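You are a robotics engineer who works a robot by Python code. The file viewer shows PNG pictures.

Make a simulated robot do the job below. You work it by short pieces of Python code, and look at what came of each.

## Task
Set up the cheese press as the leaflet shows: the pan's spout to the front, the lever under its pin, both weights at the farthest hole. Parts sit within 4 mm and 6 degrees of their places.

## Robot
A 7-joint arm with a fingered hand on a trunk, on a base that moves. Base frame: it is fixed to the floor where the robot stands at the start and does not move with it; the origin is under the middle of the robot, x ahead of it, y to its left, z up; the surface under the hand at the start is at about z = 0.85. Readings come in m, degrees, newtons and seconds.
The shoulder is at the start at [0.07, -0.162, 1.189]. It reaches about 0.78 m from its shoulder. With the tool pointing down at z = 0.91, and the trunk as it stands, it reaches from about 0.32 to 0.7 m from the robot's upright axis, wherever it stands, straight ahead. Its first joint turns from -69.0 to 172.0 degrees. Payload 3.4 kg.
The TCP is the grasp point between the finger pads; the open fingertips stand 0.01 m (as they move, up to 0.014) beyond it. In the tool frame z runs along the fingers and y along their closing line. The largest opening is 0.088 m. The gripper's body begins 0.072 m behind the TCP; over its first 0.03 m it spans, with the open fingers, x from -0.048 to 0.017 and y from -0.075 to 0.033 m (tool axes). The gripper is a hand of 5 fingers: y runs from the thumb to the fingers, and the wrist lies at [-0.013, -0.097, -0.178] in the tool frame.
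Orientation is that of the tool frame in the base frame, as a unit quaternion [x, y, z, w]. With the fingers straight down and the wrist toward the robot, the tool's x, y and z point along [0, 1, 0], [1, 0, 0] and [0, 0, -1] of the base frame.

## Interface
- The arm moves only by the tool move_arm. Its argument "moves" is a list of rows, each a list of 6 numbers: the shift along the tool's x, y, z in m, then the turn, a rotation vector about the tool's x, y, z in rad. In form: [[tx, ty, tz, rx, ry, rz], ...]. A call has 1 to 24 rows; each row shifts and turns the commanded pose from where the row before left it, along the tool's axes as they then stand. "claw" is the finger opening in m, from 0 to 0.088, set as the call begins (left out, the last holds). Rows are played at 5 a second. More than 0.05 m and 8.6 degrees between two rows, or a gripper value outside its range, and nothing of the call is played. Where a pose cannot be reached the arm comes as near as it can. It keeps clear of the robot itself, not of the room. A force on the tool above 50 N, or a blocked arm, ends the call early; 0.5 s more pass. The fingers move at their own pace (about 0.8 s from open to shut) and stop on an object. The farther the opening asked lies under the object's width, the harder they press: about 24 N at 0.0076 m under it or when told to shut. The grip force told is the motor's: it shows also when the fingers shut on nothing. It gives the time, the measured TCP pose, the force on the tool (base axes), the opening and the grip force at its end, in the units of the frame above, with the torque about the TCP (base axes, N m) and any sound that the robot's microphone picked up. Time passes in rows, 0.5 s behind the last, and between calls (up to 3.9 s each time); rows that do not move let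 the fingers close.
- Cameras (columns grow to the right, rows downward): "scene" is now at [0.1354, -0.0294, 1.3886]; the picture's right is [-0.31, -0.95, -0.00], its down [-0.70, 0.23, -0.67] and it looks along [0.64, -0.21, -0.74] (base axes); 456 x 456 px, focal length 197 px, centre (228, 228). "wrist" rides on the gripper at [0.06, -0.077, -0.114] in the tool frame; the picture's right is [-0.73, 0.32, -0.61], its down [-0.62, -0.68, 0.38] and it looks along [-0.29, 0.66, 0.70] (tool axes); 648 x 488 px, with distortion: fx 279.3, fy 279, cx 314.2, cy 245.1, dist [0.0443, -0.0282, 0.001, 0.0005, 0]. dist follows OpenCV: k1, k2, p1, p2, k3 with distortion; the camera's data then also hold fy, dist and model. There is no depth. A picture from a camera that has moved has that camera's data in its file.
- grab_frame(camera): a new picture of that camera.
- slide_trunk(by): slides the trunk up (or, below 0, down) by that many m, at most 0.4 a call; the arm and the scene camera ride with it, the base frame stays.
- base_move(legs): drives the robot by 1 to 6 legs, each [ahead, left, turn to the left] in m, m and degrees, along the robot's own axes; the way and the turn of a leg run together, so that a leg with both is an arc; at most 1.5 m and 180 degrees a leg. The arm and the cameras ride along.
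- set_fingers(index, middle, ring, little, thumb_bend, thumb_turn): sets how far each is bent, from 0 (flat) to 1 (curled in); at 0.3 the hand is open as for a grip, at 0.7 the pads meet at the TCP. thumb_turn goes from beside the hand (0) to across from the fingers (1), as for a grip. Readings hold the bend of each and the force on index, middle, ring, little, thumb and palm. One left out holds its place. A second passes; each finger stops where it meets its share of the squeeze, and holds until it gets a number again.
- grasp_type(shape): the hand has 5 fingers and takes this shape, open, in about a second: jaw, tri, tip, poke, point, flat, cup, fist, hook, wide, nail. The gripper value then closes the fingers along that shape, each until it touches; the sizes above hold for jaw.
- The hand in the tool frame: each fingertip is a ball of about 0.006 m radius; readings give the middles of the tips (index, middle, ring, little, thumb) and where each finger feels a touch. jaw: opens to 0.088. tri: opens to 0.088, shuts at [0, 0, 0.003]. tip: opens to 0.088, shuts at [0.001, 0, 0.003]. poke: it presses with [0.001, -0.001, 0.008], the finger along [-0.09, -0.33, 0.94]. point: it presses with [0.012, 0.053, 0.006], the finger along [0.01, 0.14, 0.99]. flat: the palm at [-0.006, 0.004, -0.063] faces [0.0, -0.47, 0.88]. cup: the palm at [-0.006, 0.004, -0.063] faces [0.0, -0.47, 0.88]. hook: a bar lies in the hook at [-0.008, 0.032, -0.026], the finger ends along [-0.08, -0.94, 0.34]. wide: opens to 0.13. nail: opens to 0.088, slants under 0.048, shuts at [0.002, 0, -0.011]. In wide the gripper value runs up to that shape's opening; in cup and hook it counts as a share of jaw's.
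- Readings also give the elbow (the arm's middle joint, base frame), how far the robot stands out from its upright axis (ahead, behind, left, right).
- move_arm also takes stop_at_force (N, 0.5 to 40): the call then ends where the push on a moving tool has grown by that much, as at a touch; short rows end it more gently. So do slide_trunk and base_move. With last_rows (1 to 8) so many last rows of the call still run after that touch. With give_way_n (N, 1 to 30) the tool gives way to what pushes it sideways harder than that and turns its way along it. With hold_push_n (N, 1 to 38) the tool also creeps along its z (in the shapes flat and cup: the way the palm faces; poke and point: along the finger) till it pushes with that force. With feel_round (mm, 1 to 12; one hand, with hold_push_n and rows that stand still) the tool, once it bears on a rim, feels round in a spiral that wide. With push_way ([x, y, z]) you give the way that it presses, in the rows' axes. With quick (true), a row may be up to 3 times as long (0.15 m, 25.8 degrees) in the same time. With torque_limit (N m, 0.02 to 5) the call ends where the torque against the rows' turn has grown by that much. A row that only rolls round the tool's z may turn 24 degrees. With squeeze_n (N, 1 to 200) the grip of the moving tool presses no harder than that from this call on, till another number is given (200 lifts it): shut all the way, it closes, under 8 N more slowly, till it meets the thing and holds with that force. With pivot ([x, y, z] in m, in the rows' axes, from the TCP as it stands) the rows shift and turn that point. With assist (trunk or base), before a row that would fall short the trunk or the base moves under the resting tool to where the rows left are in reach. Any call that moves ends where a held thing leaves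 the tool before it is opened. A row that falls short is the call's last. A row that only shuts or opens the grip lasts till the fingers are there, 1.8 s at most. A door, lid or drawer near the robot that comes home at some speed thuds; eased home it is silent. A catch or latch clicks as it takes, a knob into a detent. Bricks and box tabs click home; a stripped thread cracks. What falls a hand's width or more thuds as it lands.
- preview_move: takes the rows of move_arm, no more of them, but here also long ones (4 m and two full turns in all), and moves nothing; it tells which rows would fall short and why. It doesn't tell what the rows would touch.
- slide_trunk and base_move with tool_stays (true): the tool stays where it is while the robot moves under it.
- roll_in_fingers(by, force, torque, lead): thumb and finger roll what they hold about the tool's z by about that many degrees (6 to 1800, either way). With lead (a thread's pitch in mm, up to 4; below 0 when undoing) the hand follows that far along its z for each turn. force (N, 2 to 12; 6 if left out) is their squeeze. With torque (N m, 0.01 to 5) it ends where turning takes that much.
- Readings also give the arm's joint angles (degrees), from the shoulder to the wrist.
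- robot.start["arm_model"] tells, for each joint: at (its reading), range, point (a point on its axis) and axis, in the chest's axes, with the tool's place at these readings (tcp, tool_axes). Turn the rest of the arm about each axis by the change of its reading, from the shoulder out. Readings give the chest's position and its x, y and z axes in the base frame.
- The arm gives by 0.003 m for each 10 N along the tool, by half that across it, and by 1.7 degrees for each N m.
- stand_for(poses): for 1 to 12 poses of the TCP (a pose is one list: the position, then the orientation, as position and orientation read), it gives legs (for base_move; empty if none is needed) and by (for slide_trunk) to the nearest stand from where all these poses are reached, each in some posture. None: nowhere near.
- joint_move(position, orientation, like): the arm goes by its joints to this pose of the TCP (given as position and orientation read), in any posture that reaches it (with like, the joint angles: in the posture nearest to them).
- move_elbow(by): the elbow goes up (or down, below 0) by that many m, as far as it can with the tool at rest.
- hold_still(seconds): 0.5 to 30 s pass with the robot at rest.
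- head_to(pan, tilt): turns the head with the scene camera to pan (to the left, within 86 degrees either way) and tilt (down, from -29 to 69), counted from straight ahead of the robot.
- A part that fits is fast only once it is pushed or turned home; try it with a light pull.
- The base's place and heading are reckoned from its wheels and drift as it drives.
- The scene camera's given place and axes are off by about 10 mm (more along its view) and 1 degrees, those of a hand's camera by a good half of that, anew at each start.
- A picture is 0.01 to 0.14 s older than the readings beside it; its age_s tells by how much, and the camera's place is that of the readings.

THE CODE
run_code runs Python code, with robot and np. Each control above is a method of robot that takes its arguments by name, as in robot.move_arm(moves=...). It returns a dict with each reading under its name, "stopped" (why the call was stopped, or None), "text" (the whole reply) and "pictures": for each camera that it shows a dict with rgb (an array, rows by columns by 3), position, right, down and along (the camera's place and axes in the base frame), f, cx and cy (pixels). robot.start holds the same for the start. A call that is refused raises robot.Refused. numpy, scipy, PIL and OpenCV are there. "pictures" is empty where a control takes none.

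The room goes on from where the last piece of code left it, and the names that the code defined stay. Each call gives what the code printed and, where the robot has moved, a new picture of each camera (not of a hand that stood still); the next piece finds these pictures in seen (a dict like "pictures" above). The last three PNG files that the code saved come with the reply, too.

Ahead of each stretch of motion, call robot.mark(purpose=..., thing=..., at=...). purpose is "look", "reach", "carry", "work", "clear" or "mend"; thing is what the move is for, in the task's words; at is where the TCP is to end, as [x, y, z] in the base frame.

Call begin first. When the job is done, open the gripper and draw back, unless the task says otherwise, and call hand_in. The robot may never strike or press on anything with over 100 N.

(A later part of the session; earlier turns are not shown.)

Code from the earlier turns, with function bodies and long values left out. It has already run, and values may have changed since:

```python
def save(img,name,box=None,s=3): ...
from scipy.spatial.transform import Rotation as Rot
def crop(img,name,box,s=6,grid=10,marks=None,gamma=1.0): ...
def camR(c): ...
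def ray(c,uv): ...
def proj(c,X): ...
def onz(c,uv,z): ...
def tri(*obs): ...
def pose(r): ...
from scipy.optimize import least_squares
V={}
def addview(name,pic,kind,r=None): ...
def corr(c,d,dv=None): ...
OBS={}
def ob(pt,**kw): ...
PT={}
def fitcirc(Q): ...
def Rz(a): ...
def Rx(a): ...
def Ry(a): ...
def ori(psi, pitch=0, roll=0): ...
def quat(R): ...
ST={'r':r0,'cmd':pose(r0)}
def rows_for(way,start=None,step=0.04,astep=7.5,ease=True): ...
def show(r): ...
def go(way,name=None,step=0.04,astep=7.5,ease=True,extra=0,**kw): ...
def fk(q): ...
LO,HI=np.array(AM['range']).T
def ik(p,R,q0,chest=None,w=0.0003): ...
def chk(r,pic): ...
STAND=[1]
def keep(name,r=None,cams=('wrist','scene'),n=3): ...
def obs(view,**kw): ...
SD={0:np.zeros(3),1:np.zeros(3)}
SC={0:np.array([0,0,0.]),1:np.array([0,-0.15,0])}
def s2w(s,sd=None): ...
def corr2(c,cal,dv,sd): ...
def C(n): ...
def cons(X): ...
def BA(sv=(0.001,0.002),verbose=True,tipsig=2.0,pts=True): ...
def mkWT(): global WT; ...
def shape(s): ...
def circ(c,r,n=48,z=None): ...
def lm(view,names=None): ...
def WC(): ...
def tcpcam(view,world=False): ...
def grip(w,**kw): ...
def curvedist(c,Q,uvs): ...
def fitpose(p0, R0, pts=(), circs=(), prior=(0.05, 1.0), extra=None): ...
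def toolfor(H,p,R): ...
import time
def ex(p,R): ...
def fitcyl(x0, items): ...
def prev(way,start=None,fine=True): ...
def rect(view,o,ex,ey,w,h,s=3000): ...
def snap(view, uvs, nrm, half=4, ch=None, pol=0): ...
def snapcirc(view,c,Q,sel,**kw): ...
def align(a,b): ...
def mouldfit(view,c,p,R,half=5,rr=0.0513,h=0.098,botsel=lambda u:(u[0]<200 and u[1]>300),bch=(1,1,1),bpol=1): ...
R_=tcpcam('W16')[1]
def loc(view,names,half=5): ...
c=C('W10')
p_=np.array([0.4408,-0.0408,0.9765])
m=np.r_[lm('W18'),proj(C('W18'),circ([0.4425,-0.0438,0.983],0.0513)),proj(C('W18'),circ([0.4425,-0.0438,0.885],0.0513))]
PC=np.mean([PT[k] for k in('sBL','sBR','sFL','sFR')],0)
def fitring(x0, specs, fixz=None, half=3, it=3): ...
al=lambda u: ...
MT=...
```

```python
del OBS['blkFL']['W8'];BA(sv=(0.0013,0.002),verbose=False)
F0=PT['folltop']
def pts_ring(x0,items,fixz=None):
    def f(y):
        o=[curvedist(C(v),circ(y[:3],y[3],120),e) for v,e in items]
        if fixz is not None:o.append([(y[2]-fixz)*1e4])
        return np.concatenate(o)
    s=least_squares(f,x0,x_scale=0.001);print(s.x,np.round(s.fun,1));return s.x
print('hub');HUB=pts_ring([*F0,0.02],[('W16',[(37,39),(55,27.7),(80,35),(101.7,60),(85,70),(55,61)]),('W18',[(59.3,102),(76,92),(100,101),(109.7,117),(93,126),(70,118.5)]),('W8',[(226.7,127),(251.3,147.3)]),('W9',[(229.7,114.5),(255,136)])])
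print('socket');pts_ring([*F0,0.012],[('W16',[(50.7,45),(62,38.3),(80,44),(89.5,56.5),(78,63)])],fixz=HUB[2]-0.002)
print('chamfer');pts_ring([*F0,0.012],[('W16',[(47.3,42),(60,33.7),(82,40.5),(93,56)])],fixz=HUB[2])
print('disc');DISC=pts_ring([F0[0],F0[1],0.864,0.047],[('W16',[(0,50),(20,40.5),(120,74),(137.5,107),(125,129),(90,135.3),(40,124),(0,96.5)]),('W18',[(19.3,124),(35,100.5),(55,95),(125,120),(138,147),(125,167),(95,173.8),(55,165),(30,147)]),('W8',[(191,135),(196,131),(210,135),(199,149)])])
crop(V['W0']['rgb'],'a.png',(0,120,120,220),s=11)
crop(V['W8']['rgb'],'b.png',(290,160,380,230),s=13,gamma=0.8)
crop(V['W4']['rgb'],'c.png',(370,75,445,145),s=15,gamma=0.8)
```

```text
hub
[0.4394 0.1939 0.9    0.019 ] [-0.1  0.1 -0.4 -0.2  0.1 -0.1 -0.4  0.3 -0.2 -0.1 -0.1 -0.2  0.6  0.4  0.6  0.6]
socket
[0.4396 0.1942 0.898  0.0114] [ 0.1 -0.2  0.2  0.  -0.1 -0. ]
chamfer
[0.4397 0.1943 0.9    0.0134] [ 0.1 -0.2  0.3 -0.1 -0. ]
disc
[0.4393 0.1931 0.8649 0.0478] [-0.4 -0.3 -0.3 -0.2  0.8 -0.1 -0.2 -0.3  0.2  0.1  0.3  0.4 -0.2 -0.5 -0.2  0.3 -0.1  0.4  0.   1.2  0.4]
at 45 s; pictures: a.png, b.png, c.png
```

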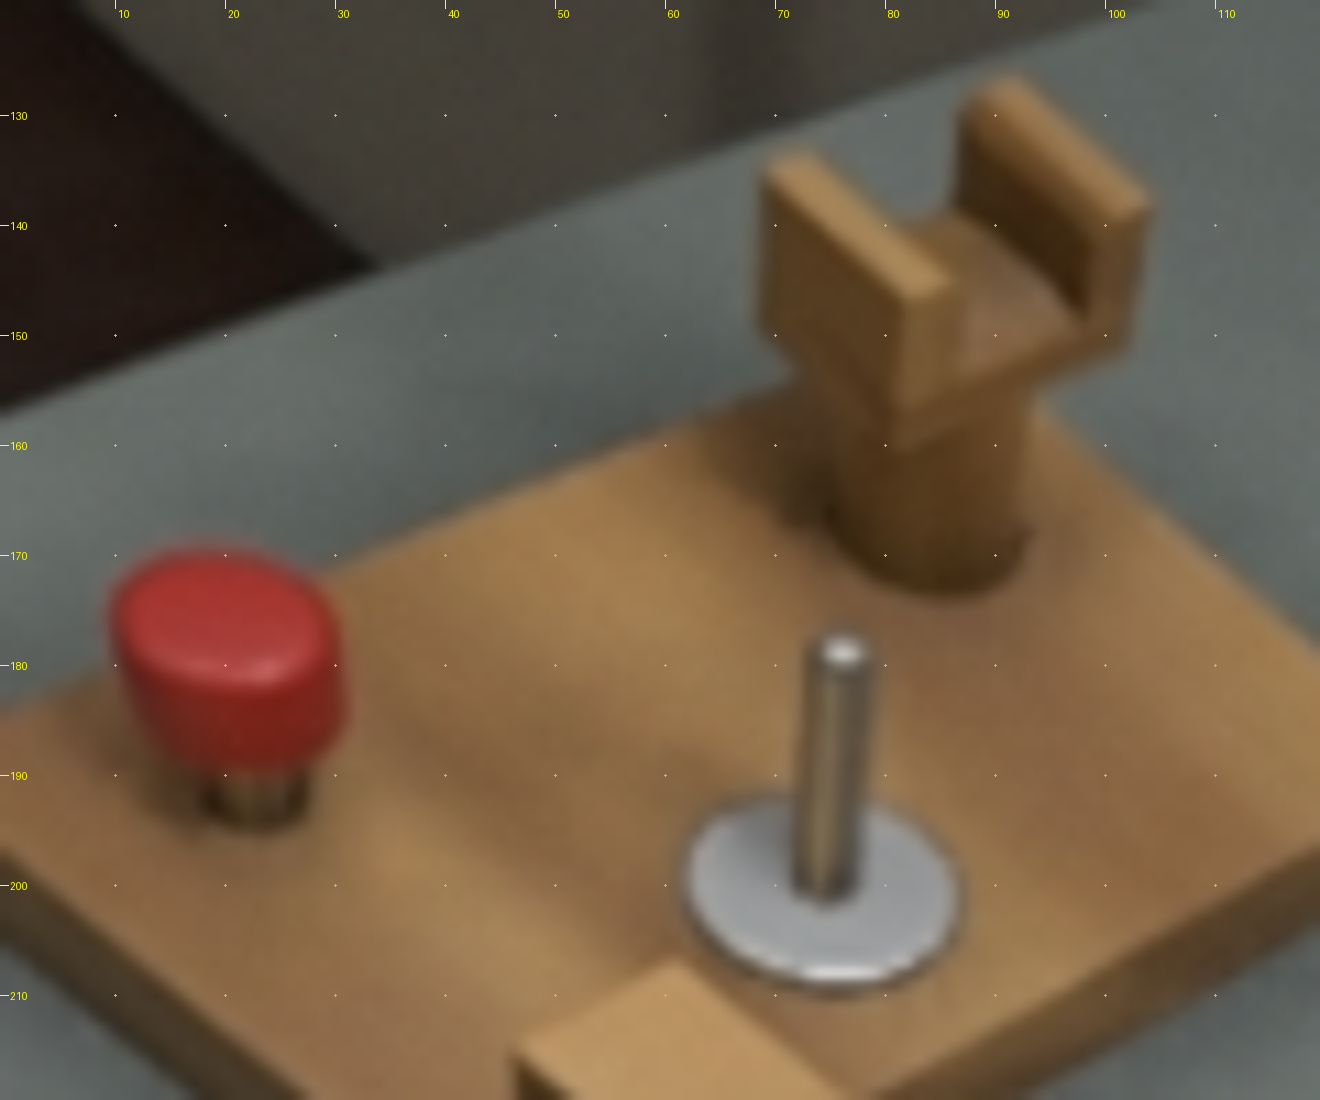

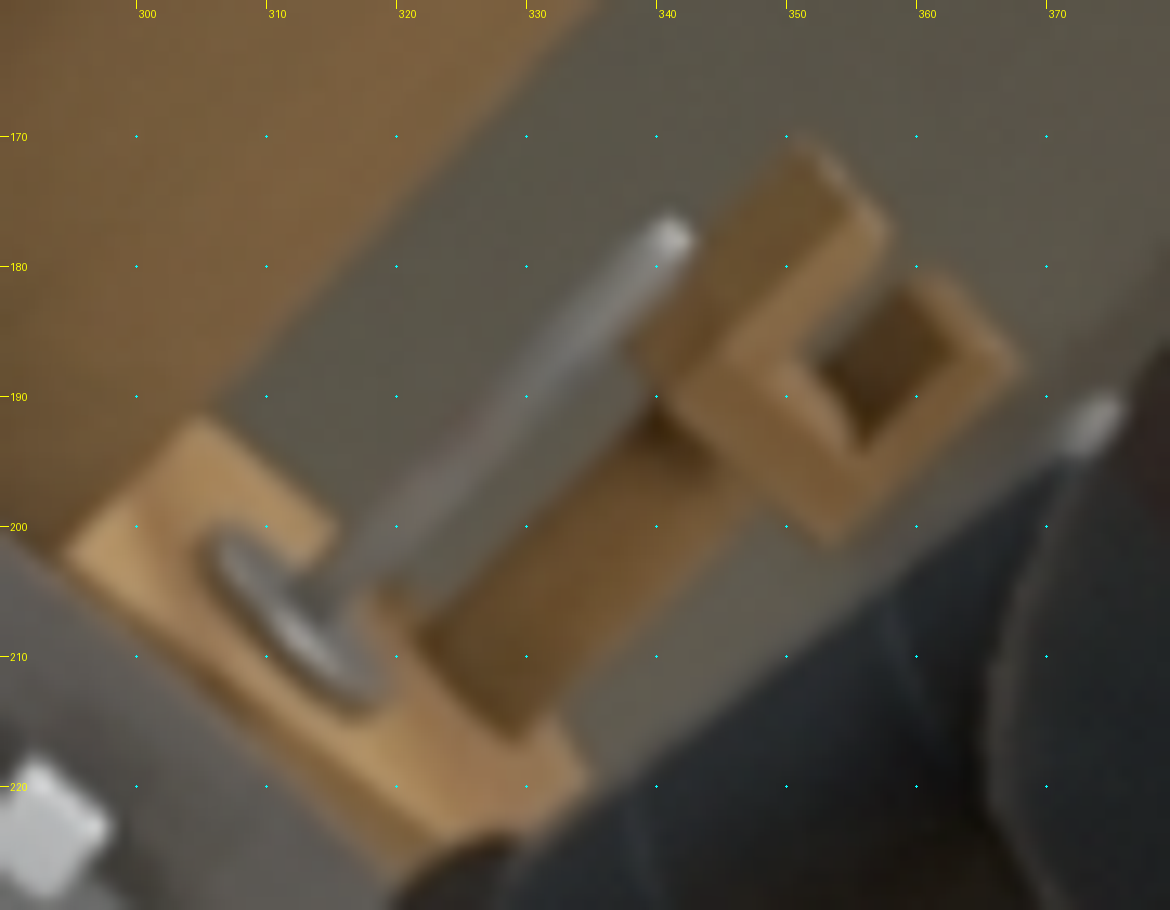

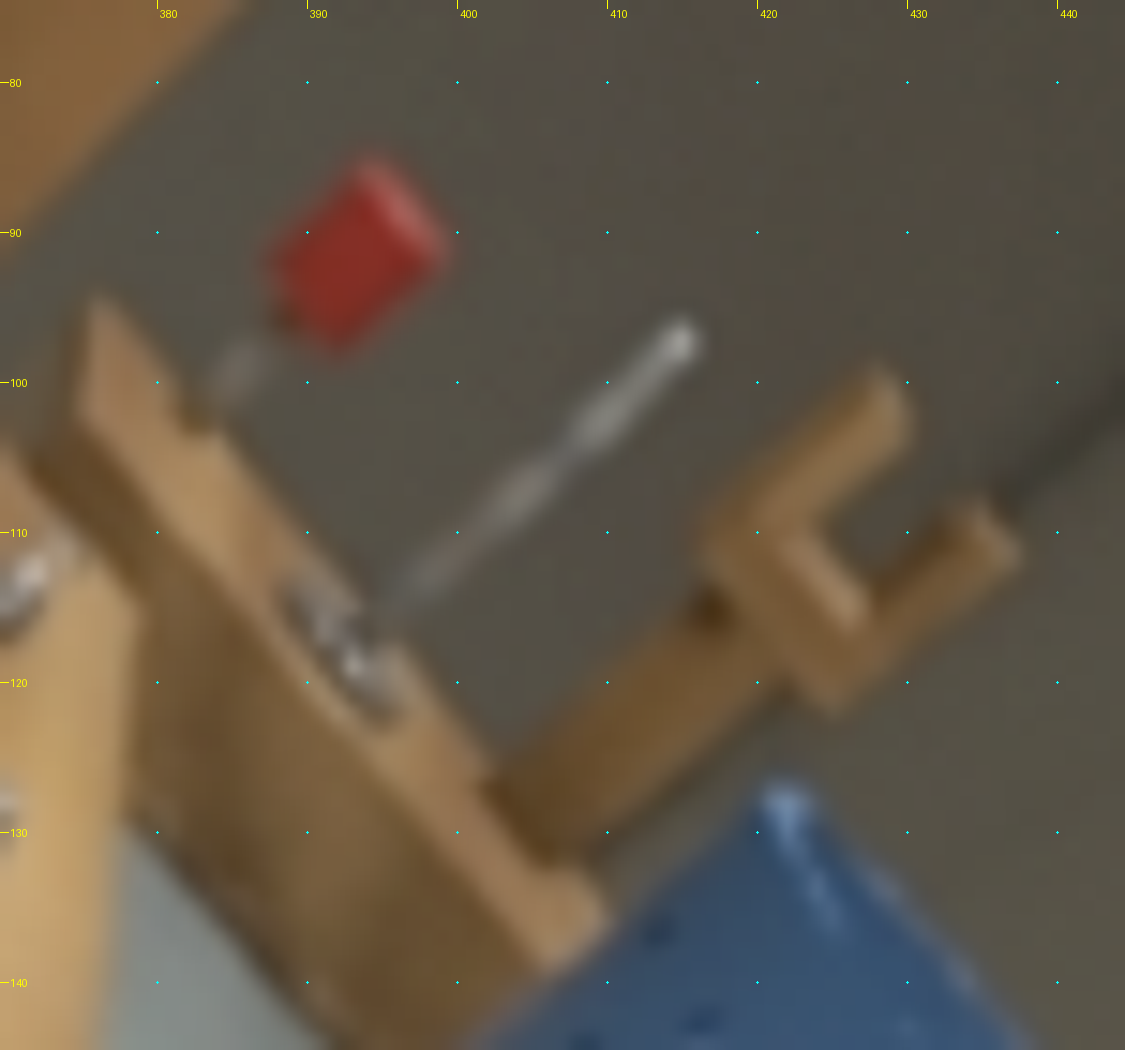

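```python
for k,it in dict(FLtop=[('W0',(68.3,134.7)),('W8',(350.5,170)),('S0',(90.3,219))],FRtop=[('W0',(81.7,146.5)),('W8',(355,175)),('S0',(99.7,218.5))],BRtop=[('W0',(104.5,138)),('W8',(368.3,187.8)),('W4',(438,111.3))],FRbot=[('W0',(80.7,160.5)),('W8',(340.5,190)),('W4',(416,111))],BRbot=[('W0',(102,151.5)),('W8',(353.5,202)),('W4',(425,122.5))],BLtop=[('W0',(91.5,126.3)),('S0',(101.7,209.7))]).items():
    print(k,*tri(*[(C(v),u) for v,u in it]))
def ikm(p,R,base,trunk,q0s=None,n=8,seed=0):
    # best margin over a few starts; base=(x,y,heading)
    Rb=Rz(base[2]);pl=Rb.T@(np.array(p)-[base[0],base[1],0]);Rl=Rb.T@R;ch=np.array([0,-0.003,1.189+trunk])
    rng=np.random.default_rng(seed);best=None
    mid=(LO+HI)/2;hw=(HI-LO)/2
    for q0 in (q0s or [[105,20,-120,100,70,-50,70],[90,60,-110,80,140,-60,-90]]):
        def f(q):
            a,B,_=fk(q);return np.r_[(a+ch-pl)*300,Rot.from_matrix(B@Rl.T).as_rotvec()*60,0.15*((q-mid)/hw)**4]
        s=least_squares(f,np.clip(np.array(q0,float),LO+1,HI-1),bounds=(LO,HI),max_nfev=60);e=f(s.x)
        err=np.linalg.norm(e[:6]);mg=np.minimum(s.x-LO,HI-s.x).min()
        sc=mg if err<0.3 else -err
        if best is None or sc>best[0]: best=(round(sc,1),s.x.round(0),fk(s.x)[2][3]+ch)
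    return best
U=np.array([np.cos(np.radians(84.1)),np.sin(np.radians(84.1)),0]);N=np.array([U[1],-U[0],0]);Z=np.array([0,0,1.])
def oripin(spin,theta=0):
    # tool z along N (into the post); spin 0: tool y to the left, index down; 90: tool y up
    y=np.cos(np.radians(spin))*U+np.sin(np.radians(spin))*Z;return np.array([np.cross(y,N),y,N]).T@Ry(theta)
HOLE=PT['hole']
poses={'folPick':([0.439,0.194,0.89],ori(15)),'folPlace':([0.4425,-0.0436,0.99],ori(15)),'folOver':([0.35,0.07,1.05],ori(15)),'pushPick':([0.63,0.205,0.965],ori(-6)),'pushPlace':([0.4425,-0.0436,1.07],ori(-6)),'pushOver':([0.4425,-0.0436,1.14],ori(-6)),'pinPick':([0.554,0.216,0.922],ori(20)),
'pin0':(HOLE-N*0.015,oripin(0)),'pin0pre':(HOLE-N*0.085,oripin(0)),'pin45pre':(HOLE-N*0.085,oripin(45)),'pin-45pre':(HOLE-N*0.085,oripin(-45))}
t0=time.time()
for base in [(0,0.1,0),(0,0.2,0),(0,0.3,0),(-0.05,0.3,0)]:
  for tr in (0,0.1):
    print(base,tr,{k:ikm(p,R,base,tr)[0] for k,(p,R) in poses.items()})
print(time.time()-t0)
```

```text
FLtop [0.6303 0.2159 0.9729] [array([ 0.2, -0.6]), array([ 0.7, -0.1]), array([0.2, 0.7])]
FRtop [0.6268 0.1921 0.9726] [array([-0. ,  0.4]), array([0.6, 0.3]), array([-0.4,  0.2])]
BRtop [0.6646 0.1878 0.9736] [array([ 0.3, -0.2]), array([ 0.3, -0.2]), array([-0.4,  0.1])]
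FRbot [0.627  0.1924 0.937 ] [array([-0.3,  0. ]), array([0.1, 0.2]), array([ 0.1, -0. ])]
BRbot [0.6655 0.1885 0.9366] [array([ 0.4, -0.2]), array([-0. ,  0.2]), array([-0.2, -0.2])]
BLtop [0.6545 0.1933 0.986 ] [array([5.5, 6.5]), array([-4.2, -0.5])]
(0, 0.1, 0) 0 {'folPick': np.float64(15.1), 'folPlace': np.float64(11.2), 'folOver': np.float64(-4.0), 'pushPick': np.float64(16.2), 'pushPlace': np.float64(10.7), 'pushOver': np.float64(11.4), 'pinPick': np.float64(23.3), 'pin0': np.float64(-11.1), 'pin0pre': np.float64(-22.2), 'pin45pre': np.float64(-5.9), 'pin-45pre': np.float64(-22.5)}
(0, 0.1, 0) 0.1 {'folPick': np.float64(14.0), 'folPlace': np.float64(16.9), 'folOver': np.float64(-3.2), 'pushPick': np.float64(13.2), 'pushPlace': np.float64(10.0), 'pushOver': np.float64(9.7), 'pinPick': np.float64(26.6), 'pin0': np.float64(4.9), 'pin0pre': np.float64(-2.8), 'pin45pre': np.float64(13.4), 'pin-45pre': np.float64(-11.5)}
(0, 0.2, 0) 0 {'folPick': np.float64(14.4), 'folPlace': np.float64(16.7), 'folOver': np.float64(-8.7), 'pushPick': np.float64(19.9), 'pushPlace': np.float64(9.1), 'pushOver': np.float64(6.3), 'pinPick': np.float64(26.9), 'pin0': np.float64(-10.9), 'pin0pre': np.float64(-22.1), 'pin45pre': np.float64(-9.5), 'pin-45pre': np.float64(-35.2)}
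(0, 0.2, 0) 0.1 {'folPick': np.float64(15.4), 'folPlace': np.float64(22.1), 'folOver': np.float64(-8.3), 'pushPick': np.float64(24.1), 'pushPlace': np.float64(12.7), 'pushOver': np.float64(10.4), 'pinPick': np.float64(33.4), 'pin0': np.float64(4.3), 'pin0pre': np.float64(-4.1), 'pin45pre': np.float64(10.6), 'pin-45pre': np.float64(-18.8)}
(0, 0.3, 0) 0 {'folPick': np.float64(16.2), 'folPlace': np.float64(29.2), 'folOver': np.float64(-3.1), 'pushPick': np.float64(21.8), 'pushPlace': np.float64(9.6), 'pushOver': np.float64(2.1), 'pinPick': np.float64(30.6), 'pin0': np.float64(-0.4), 'pin0pre': np.float64(-10.1), 'pin45pre': np.float64(-2.8), 'pin-45pre': np.float64(-21.2)}
(0, 0.3, 0) 0.1 {'folPick': np.float64(23.5), 'folPlace': np.float64(34.3), 'folOver': np.float64(-2.1), 'pushPick': np.float64(26.9), 'pushPlace': np.float64(23.1), 'pushOver': np.float64(13.8), 'pinPick': np.float64(37.8), 'pin0': np.float64(12.1), 'pin0pre': np.float64(3.9), 'pin45pre': np.float64(13.5), 'pin-45pre': np.float64(-11.0)}
(-0.05, 0.3, 0) 0 {'folPick': np.float64(23.9), 'folPlace': np.float64(31.2), 'folOver': np.float64(6.7), 'pushPick': np.float64(24.1), 'pushPlace': np.float64(14.3), 'pushOver': np.float64(8.8), 'pinPick': np.float64(34.6), 'pin0': np.float64(7.9), 'pin0pre': np.float64(-4.3), 'pin45pre': np.float64(2.6), 'pin-45pre': np.float64(-13.7)}
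(-0.05, 0.3, 0) 0.1 {'folPick': np.float64(31.6), 'folPlace': np.float64(45.2), 'folOver': np.float64(7.7), 'pushPick': np.float64(33.2), 'pushPlace': np.float64(26.5), 'pushOver': np.float64(17.2), 'pinPick': np.float64(40.1), 'pin0': np.float64(19.4), 'pin0pre': np.float64(8.9), 'pin45pre': np.float64(16.3), 'pin-45pre': np.float64(-4.6)}
14.88426399230957
at 45 s; pictures: none, as the robot has not moved
```

```python
print({k:ikm(p,R,(-0.06,0.22,0),0.1)[0] for k,(p,R) in poses.items()})
robot.mark(purpose='reach',thing='follower',at=[0.439,0.194,0.89])
r=robot.slide_trunk(by=0.1);ST['r']=r;show(r)
if r['position'][2]>1.14:
    r=robot.base_move(legs=[[-0.06,0.37,0]]);ST['r']=r;ST['cmd']=pose(r);show(r);print(r['robot x, y, heading'])
    STAND[0]=2;SD[2]=np.zeros(3);SC[2]=np.r_[r['robot x, y, heading'][:2],0]
    shape('tri');keep('19')
    crop(V['S19']['rgb'],'a.png',(130,170,330,330),s=7,marks=lm('S19'))
    crop(V['W19']['rgb'],'b.png',(0,200,648,488),s=2.4,marks=lm('W19'),grid=20)
```

```text
{'folPick': np.float64(26.3), 'folPlace': np.float64(37.5), 'folOver': np.float64(5.4), 'pushPick': np.float64(23.5), 'pushPlace': np.float64(20.4), 'pushOver': np.float64(15.5), 'pinPick': np.float64(39.8), 'pin0': np.float64(14.7), 'pin0pre': np.float64(3.5), 'pin45pre': np.float64(16.9), 'pin-45pre': np.float64(-9.3)}
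t 46.8 p [ 0.4249 -0.0491  1.149 ] err mm [-0.1 -2.1 99. ] deg [-0.1  0.2  0.1] F [0.2, -0.1, 0.2] T [0.0, 0.03, 0.02] w 0.1229 g 0.0 ff [0.0, 0.1, 0.1, 0.1, 0.0, 0.1] stopped None
   q [117.1, 11.0, -109.5, 116.8, 69.1, -60.6, 90.8] elbow [0.3451, -0.3463, 1.4218] chest [0.0009, -0.1521, 1.2893]
t 49.3 p [0.3682 0.3116 1.1482] err mm [0. 0. 0.] deg [0. 0. 0.] F [-0.6, -0.9, 0.4] T [-0.01, -0.01, 0.04] w 0.1229 g 0.1 ff [0.0, 0.0, 0.0, 0.1, 0.0, 0.0] stopped None
   q [117.1, 11.2, -109.4, 116.9, 69.1, -60.5, 90.8] elbow [0.2919, 0.0149, 1.4218] chest [-0.0585, 0.2067, 1.2896]
[-0.0582, 0.212, 0.1]
t 50.2 p [0.3653 0.3128 1.1494] err mm [-2.9  1.2  1.2] deg [-0.2 -0.   0.2] F [-0.1, 0.2, 0.3] T [0.04, -0.02, 0.01] w 0.0831 g 0.0 ff [0.0, 0.0, 0.0, 0.0, 0.0, 0.1] stopped None
   q [117.1, 11.2, -109.4, 116.9, 69.1, -60.5, 90.8] elbow [0.2919, 0.0149, 1.4218] chest [-0.058, 0.2082, 1.2895]
[[0.0068, 0.0512, 0.0014], [-0.0075, 0.0495, 0.003], [-0.0209, -0.0057, -0.0404], [-0.0315, -0.0058, -0.0452], [0.0014, -0.0509, 0.0007]]
at 50 s; pictures: scene, wrist, a.png, b.png
```

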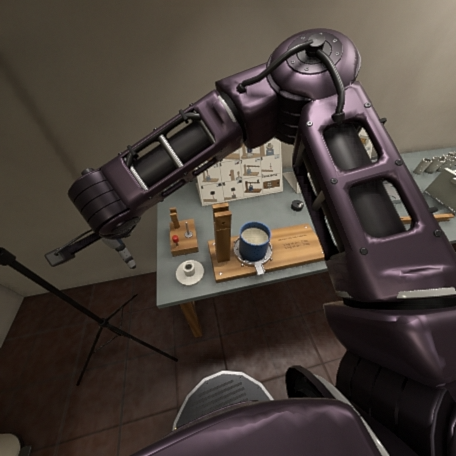

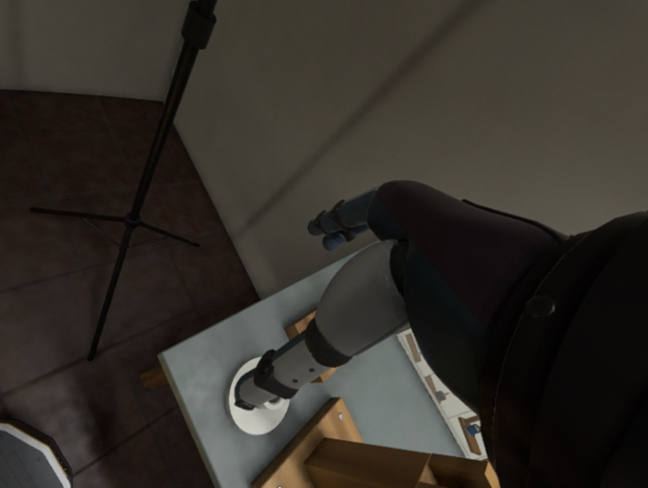

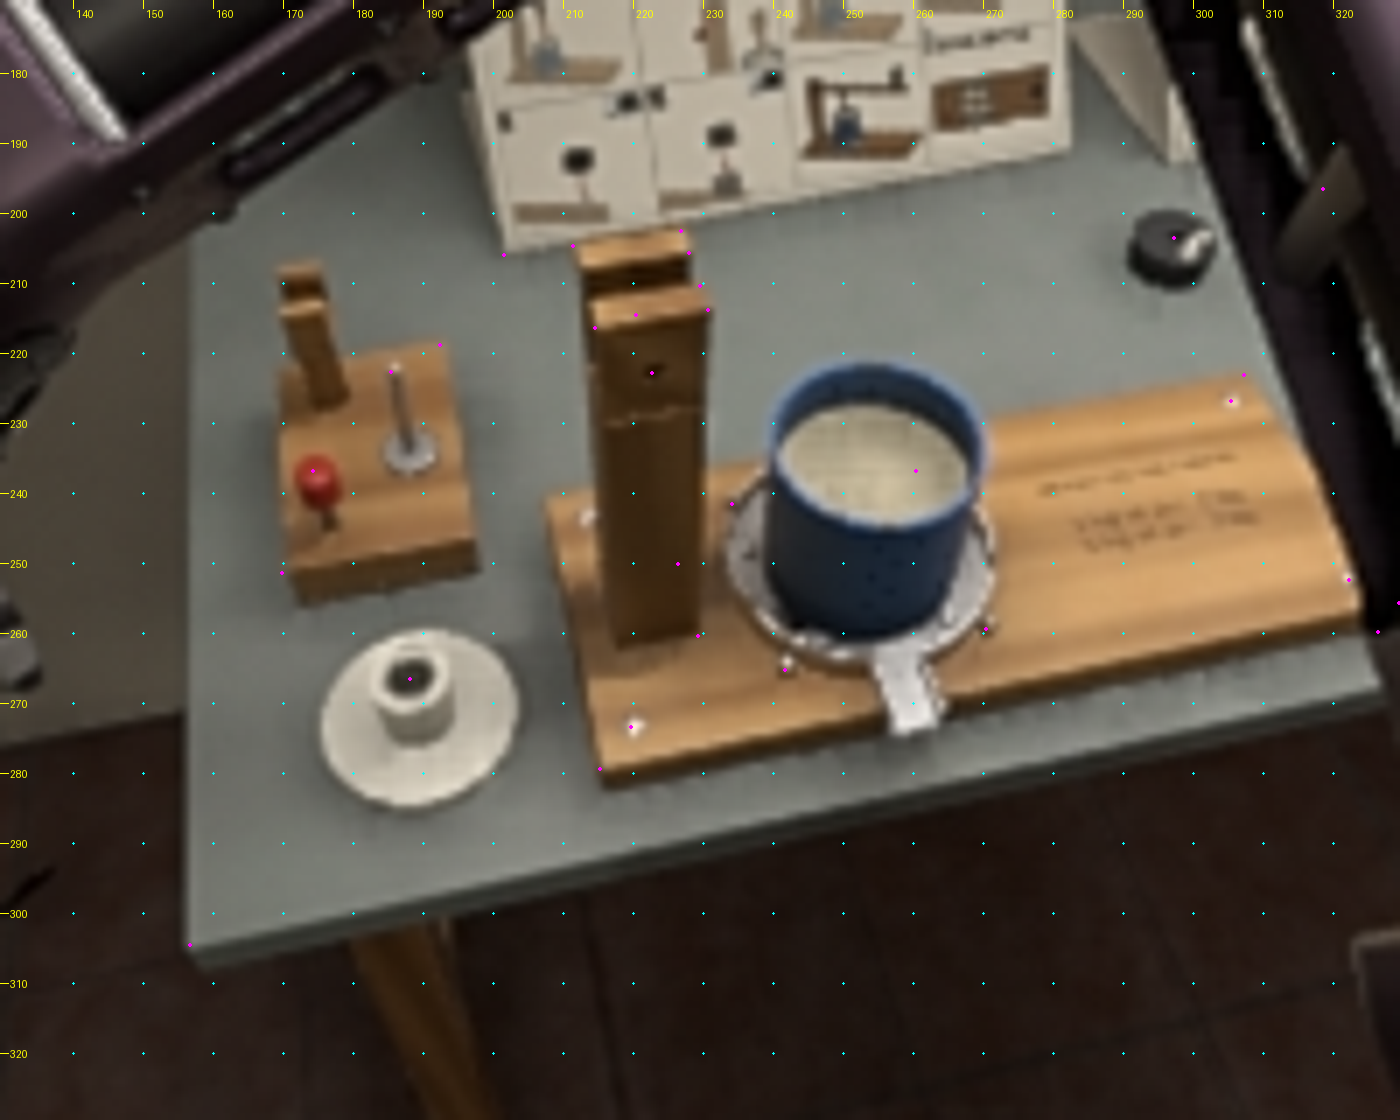

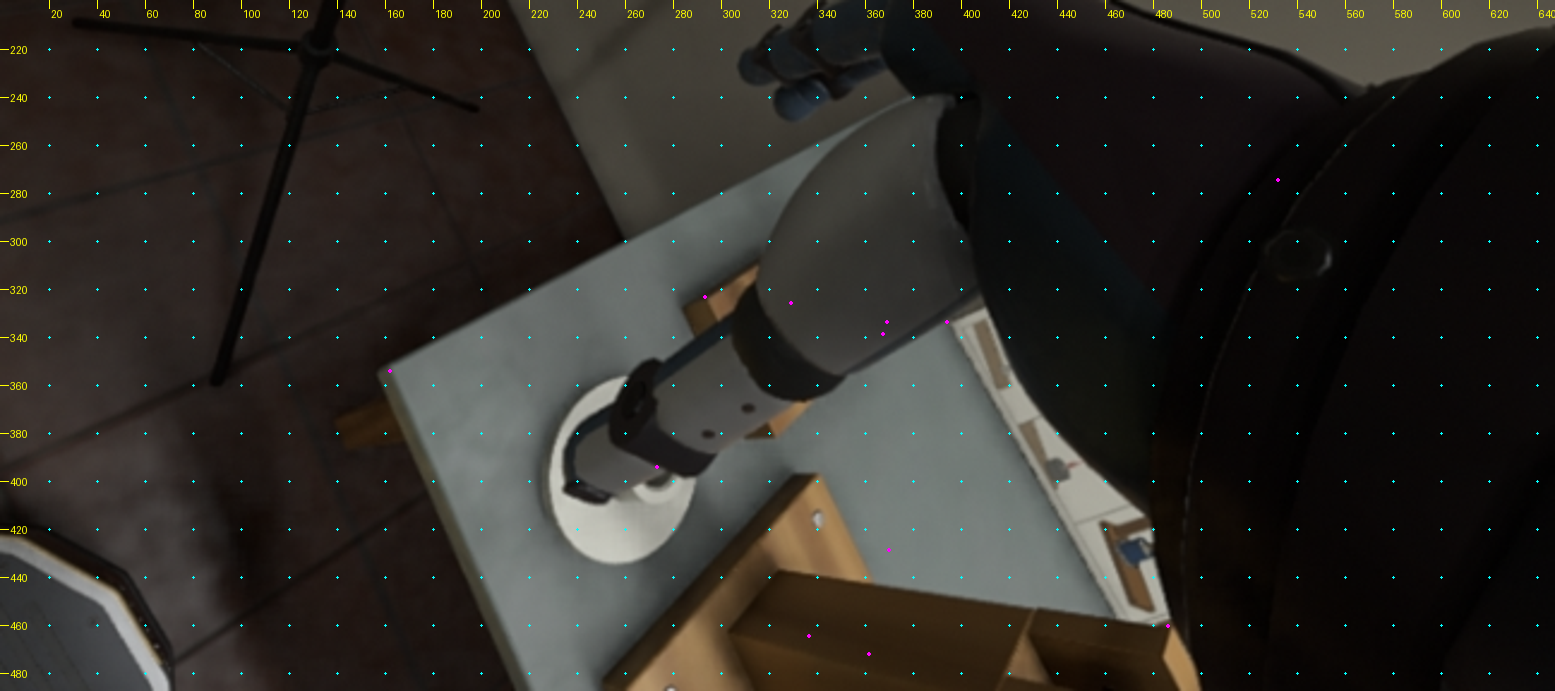

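```python
obs('S19',postFL=(214.2,216.7),postFR=(230.8,214),postBR=(227.3,202),postBL=(211.7,204.3),hole=(222.8,222.7),scrFL=(220.2,273.3),bFL=(215.3,279.5),sFL=(242,264.7),sFR=(270.5,259),scrBR=(305.6,226.7),bBR=(307.8,223),folltop=(188,266.3),pintop=(174.3,236.7),pegtop=(186,222.3),blkBR=(193,218.3),lfBL=(201.8,205.7),w1=(297,203.3),tableFL=(156.3,305),postbotFR=(229.5,260.2))
obs('W19',tableFL=(161,353.5),postBL=(486.5,459.7))
BA(sv=(0.0013,0.002),verbose=False);print(SD)
def W2S(p,R=None,s=None):
    Rr,t=s2w(STAND[0] if s is None else s);p=Rr.T@(np.array(p,float)-t)
    return p if R is None else (p,Rr.T@R)
def S2W(p,R=None,s=None):
    Rr,t=s2w(STAND[0] if s is None else s);p=Rr@np.array(p,float)+t
    return p if R is None else (p,Rr@R)
ST['cmd']=(np.array([0.3665,0.3122,1.1488]),pose(ST['r'])[1])
Rf=ori(10);fp=np.array([0.4394,0.1938,0.889])+Rf[:,0]*0.001
way=[W2S([0.42,0.235,1.0],ori(15)),W2S(fp+[0,0,0.045],Rf)]
rest=[W2S(fp,Rf),W2S(fp+[0,0,0.03],Rf),W2S([0.37,0.16,1.02],ori(15)),W2S([0.35,0.07,1.05],ori(25)),W2S([0.37,-0.02,1.055],ori(25)),W2S([0.4425,-0.0436,1.05],ori(25)),W2S([0.4425,-0.0436,0.99],ori(25))]
if prev(way+rest) or prev(way):
    r=go(way,'20',claw=0.064)
    print(r['fingertips'])
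    crop(V['W20']['rgb'],'a.png',(140,200,400,460),s=5,marks=np.r_[proj(C('W20'),circ(HUB[:3],HUB[3],30)),proj(C('W20'),circ(DISC[:3],DISC[3]))])
    crop(V['W20']['rgb'],'b.png',(200,0,500,250),s=5,marks=lm('W20'))
```

```text
{0: array([-0.0004, -0.001 , -0.0005]), 1: array([0., 0., 0.]), 2: array([ 0.0006,  0.0002, -0.001 ])}
20 rows: every row is in reach
t 52.3 p [0.4393 0.1941 0.9333] err mm [ 0.7 -1.  -0.7] deg [ 0.   0.  -0.2] F [0.1, -0.9, -0.4] T [-0.01, 0.0, 0.02] w 0.0629 g 0.1 ff [0.0, 0.0, 0.0, 0.1, 0.0, 0.1] stopped None
   q [89.8, 21.5, -125.9, 105.4, 33.6, -56.2, 103.9] elbow [0.3093, -0.0429, 1.2637] chest [-0.0583, 0.2078, 1.2821]
   > joints allow a turn about the tool's z of: [110.0, -50.0]
[[0.0075, 0.037, 0.0039], [-0.0072, 0.0381, 0.0025], [-0.0214, -0.0059, -0.0462], [-0.0311, -0.0064, -0.0523], [0.0003, -0.0391, 0.0023]]
at 52 s; pictures: scene, wrist, a.png, b.png
```

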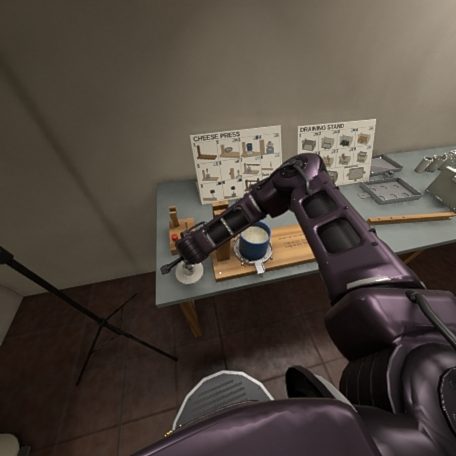

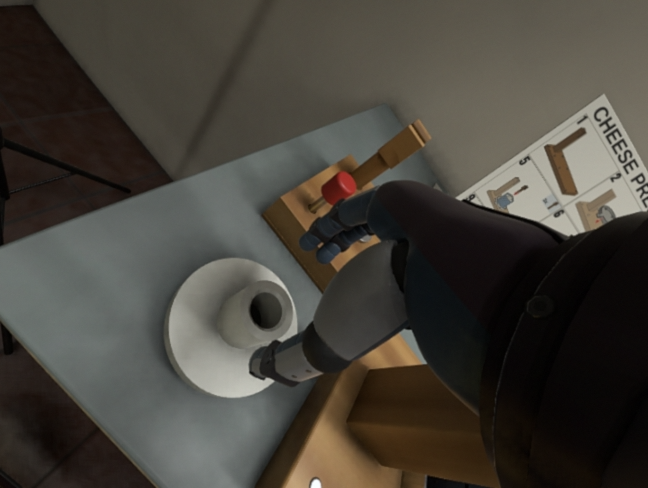

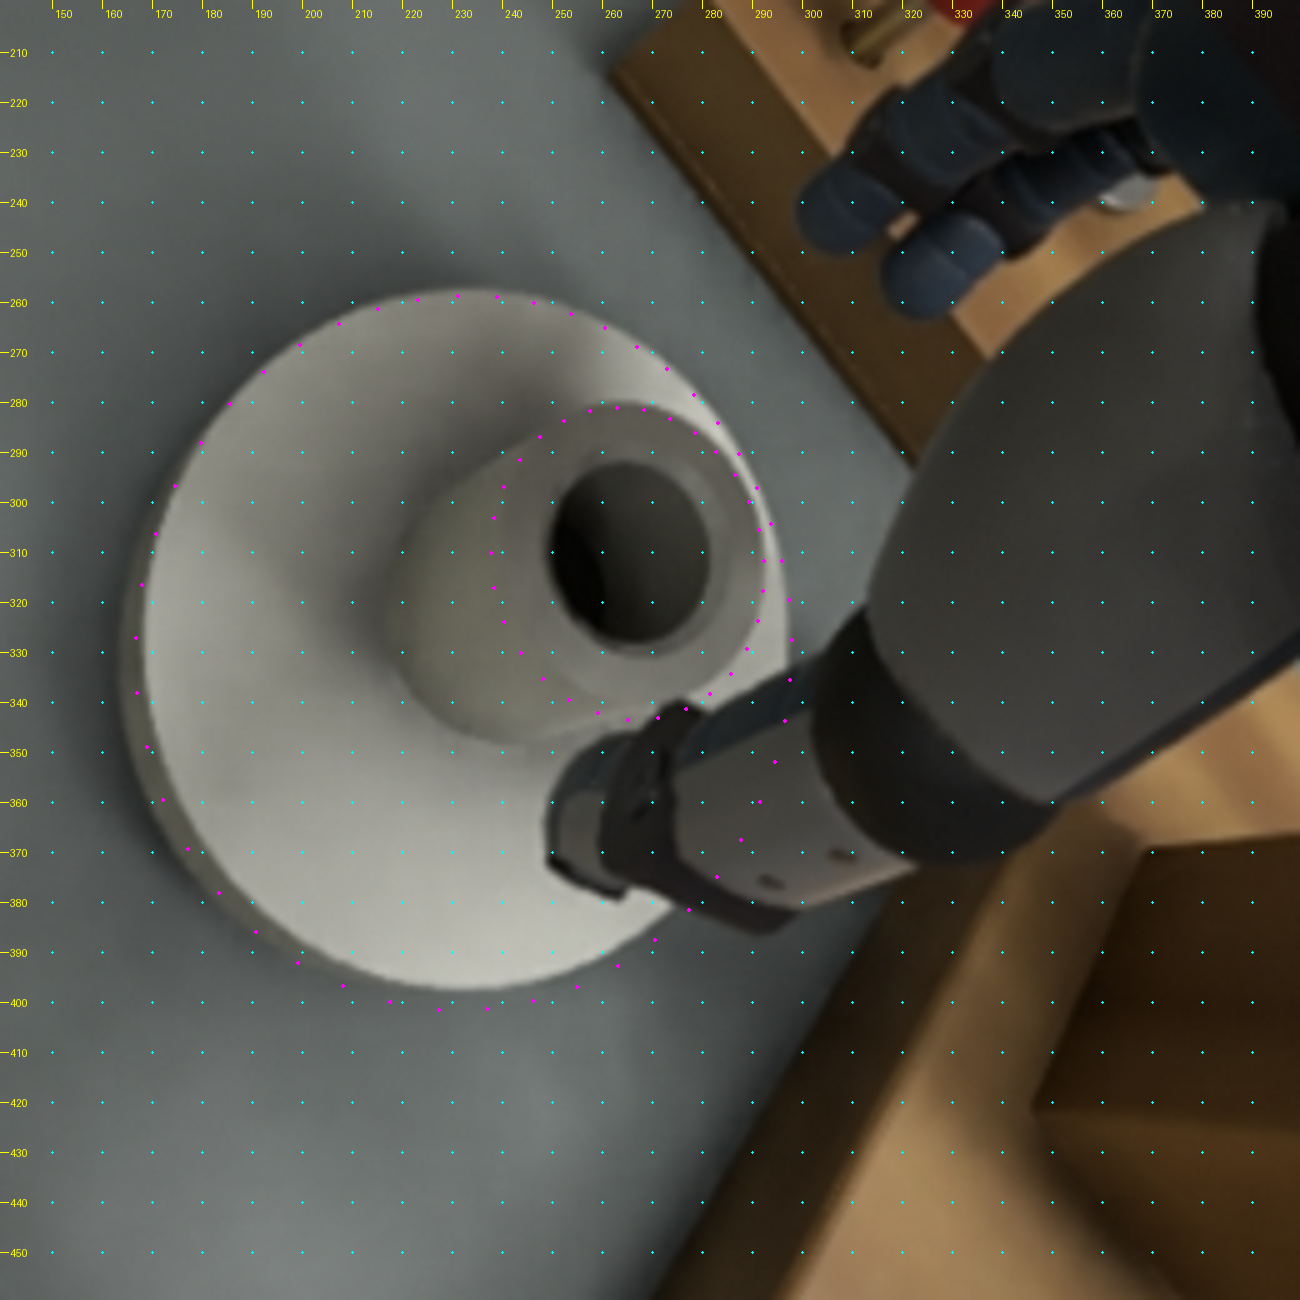

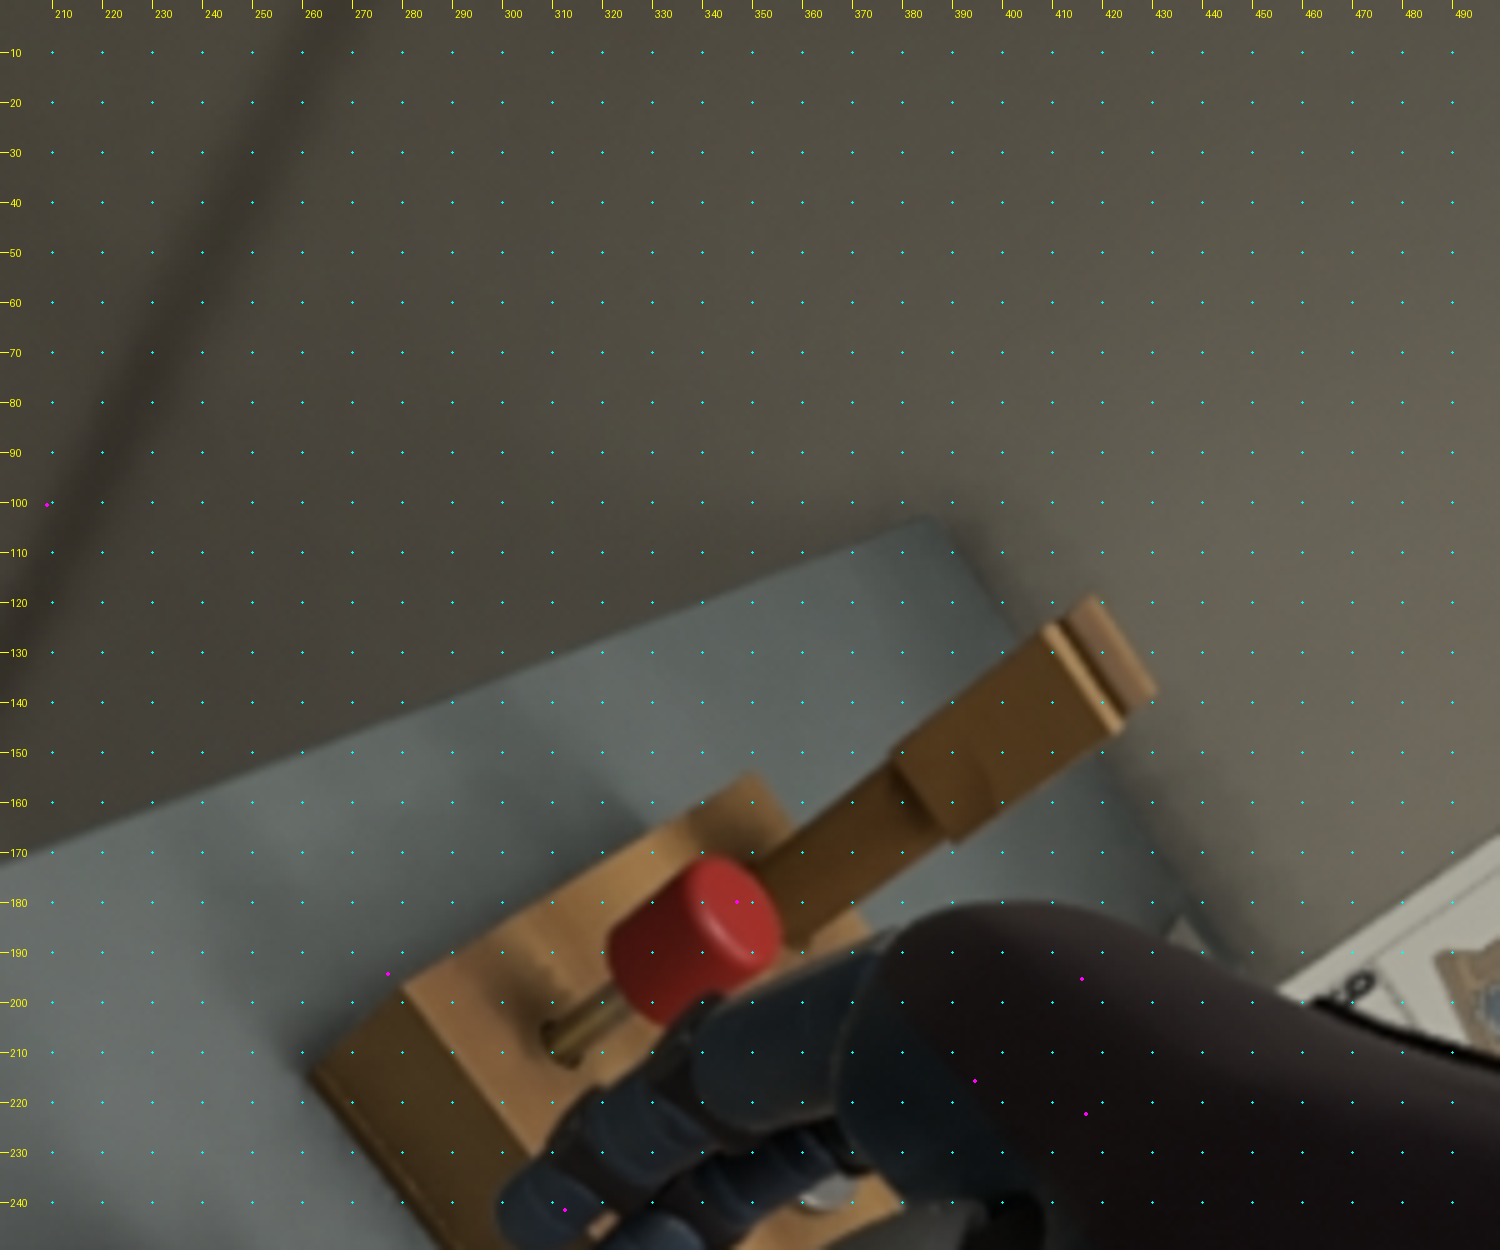

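```python
fp=fp+[0.0005,0.0003,0]
r=go([W2S(fp,Rf)],step=0.02)
r=grip(0.02);keep('21',cams=('wrist',))
if r['grip_force']>15 and 0.03<r['width']<0.042:
    robot.mark(purpose='carry',thing='follower',at=[0.4425,-0.0436,0.99])
    r=go([W2S(fp+[0,0,0.03],Rf),W2S([0.385,0.17,1.0],ori(14)),W2S([0.352,0.11,1.04],ori(20)),W2S([0.35,0.03,1.05],ori(25)),W2S([0.385,-0.03,1.052],ori(25)),W2S([0.4425,-0.0436,1.045],ori(25))],'22',step=0.035)
    print(r['fingertips'])
    crop(V['W22']['rgb'],'a.png',(140,200,400,460),s=5,gamma=0.8,marks=proj(C('W22'),circ([0.4425,-0.0436,0.9855],0.0515)))
    crop(V['W22']['rgb'],'b.png',(0,0,400,280),s=3.6,gamma=0.8,marks=lm('W22'))
```

```text
t 53.5 p [0.4393 0.1969 0.8884] err mm [ 0.2  1.5 -0.6] deg [ 0.   0.  -0.1] F [-0.6, -0.2, -0.6] T [-0.04, 0.01, 0.02] w 0.0629 g 0.0 ff [0.1, 0.0, 0.0, 0.0, 0.1, 0.0] stopped None
   q [79.8, 20.6, -123.6, 97.9, 26.9, -54.9, 102.7] elbow [0.3009, -0.0395, 1.2204] chest [-0.0574, 0.2069, 1.2914]
   > joints allow a turn about the tool's z of: [110.0, -60.0]
t 55.0 p [0.4393 0.197  0.8884] err mm [ 0.2  1.6 -0.6] deg [ 0.   0.  -0.1] F [-0.2, -0.3, 0.7] T [0.0, -0.01, 0.02] w 0.026 g 21.9 ff [9.5, 12.2, 0.1, 0.0, 22.2, 0.1] stopped None
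   q [79.7, 20.6, -123.6, 97.9, 26.8, -54.9, 102.8] elbow [0.3009, -0.0395, 1.2204] chest [-0.0574, 0.2071, 1.2914]
   > mean force: [0.01, 0.04, 0.12]
   > touch: [[0.005, 0.016, 0.003], [-0.0072, 0.0177, 0.0026], -, -, [0.0018, -0.0171, 0.0025]]
   > joints allow a turn about the tool's z of: [110.0, -60.0]
   tips [[0.007, 0.0184, 0.0035], [-0.0087, 0.0214, 0.0029], [-0.0211, -0.0051, -0.0502], [-0.0305, -0.0061, -0.0559], [0.0012, -0.02, 0.0017]] [0.58, 0.56, 0.99, 1.0, 0.56, 1.0]
at 55 s; pictures: scene, wrist
```

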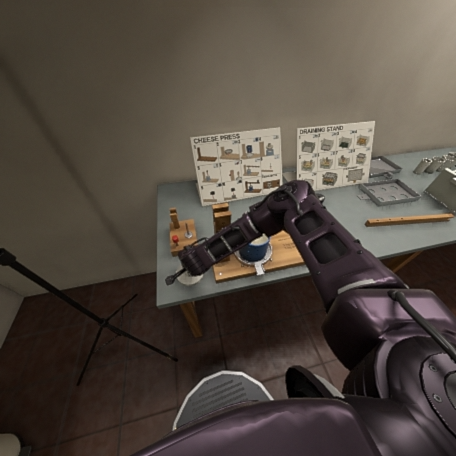

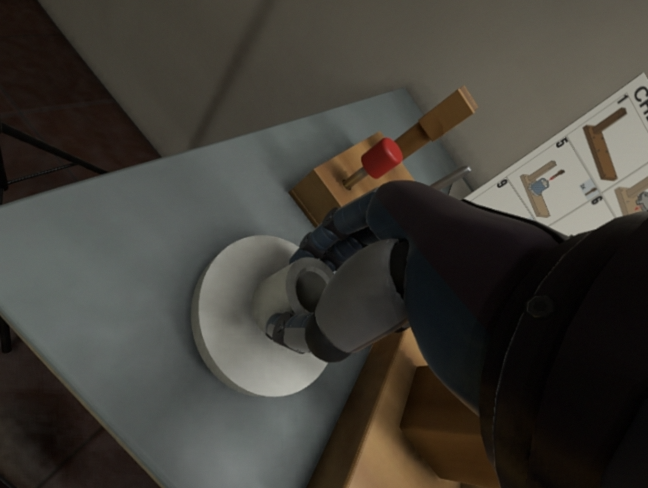

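```python
robot.mark(purpose='carry',thing='follower',at=[0.4425,-0.0436,0.99])
r=go([W2S(fp+[0,0,0.03],Rf),W2S([0.385,0.17,1.0],ori(14)),W2S([0.352,0.11,1.04],ori(20)),W2S([0.35,0.03,1.05],ori(25)),W2S([0.385,-0.03,1.052],ori(25)),W2S([0.4425,-0.0436,1.042],ori(25))],'22',step=0.035)
print(r['fingertips'])
crop(V['W22']['rgb'],'a.png',(140,200,400,460),s=5,gamma=0.8,marks=proj(C('W22'),circ([0.4425,-0.0436,0.9855],0.0515)))
crop(V['W22']['rgb'],'b.png',(0,0,400,280),s=3.6,gamma=0.8,marks=lm('W22'))
```

```text
t 58.4 p [ 0.4412 -0.0413  1.0423] err mm [-1.   2.   0.3] deg [ 0.1 -0.1 -0.3] F [-0.9, -0.4, -2.0] T [0.02, 0.01, 0.01] w 0.0263 g 19.3 ff [7.5, 10.3, 0.0, 0.1, 17.9, 0.0] stopped None
   q [105.9, 67.4, -123.3, 109.3, 73.6, -35.5, 25.6] elbow [0.1499, -0.2277, 1.3044] chest [-0.0583, 0.207, 1.2859]
   > touch: [[0.0046, 0.016, 0.003], [-0.0088, 0.0176, 0.0027], -, -, [-0.0004, -0.0172, 0.0017]]
   > joints allow a turn about the tool's z of: [130.0, 0.0]
[[0.007, 0.0184, 0.0035], [-0.0082, 0.0219, 0.0032], [-0.0205, -0.0044, -0.0546], [-0.031, -0.0036, -0.0586], [0.0001, -0.021, 0.002]]
at 58 s; pictures: scene, wrist, a.png, b.png
```

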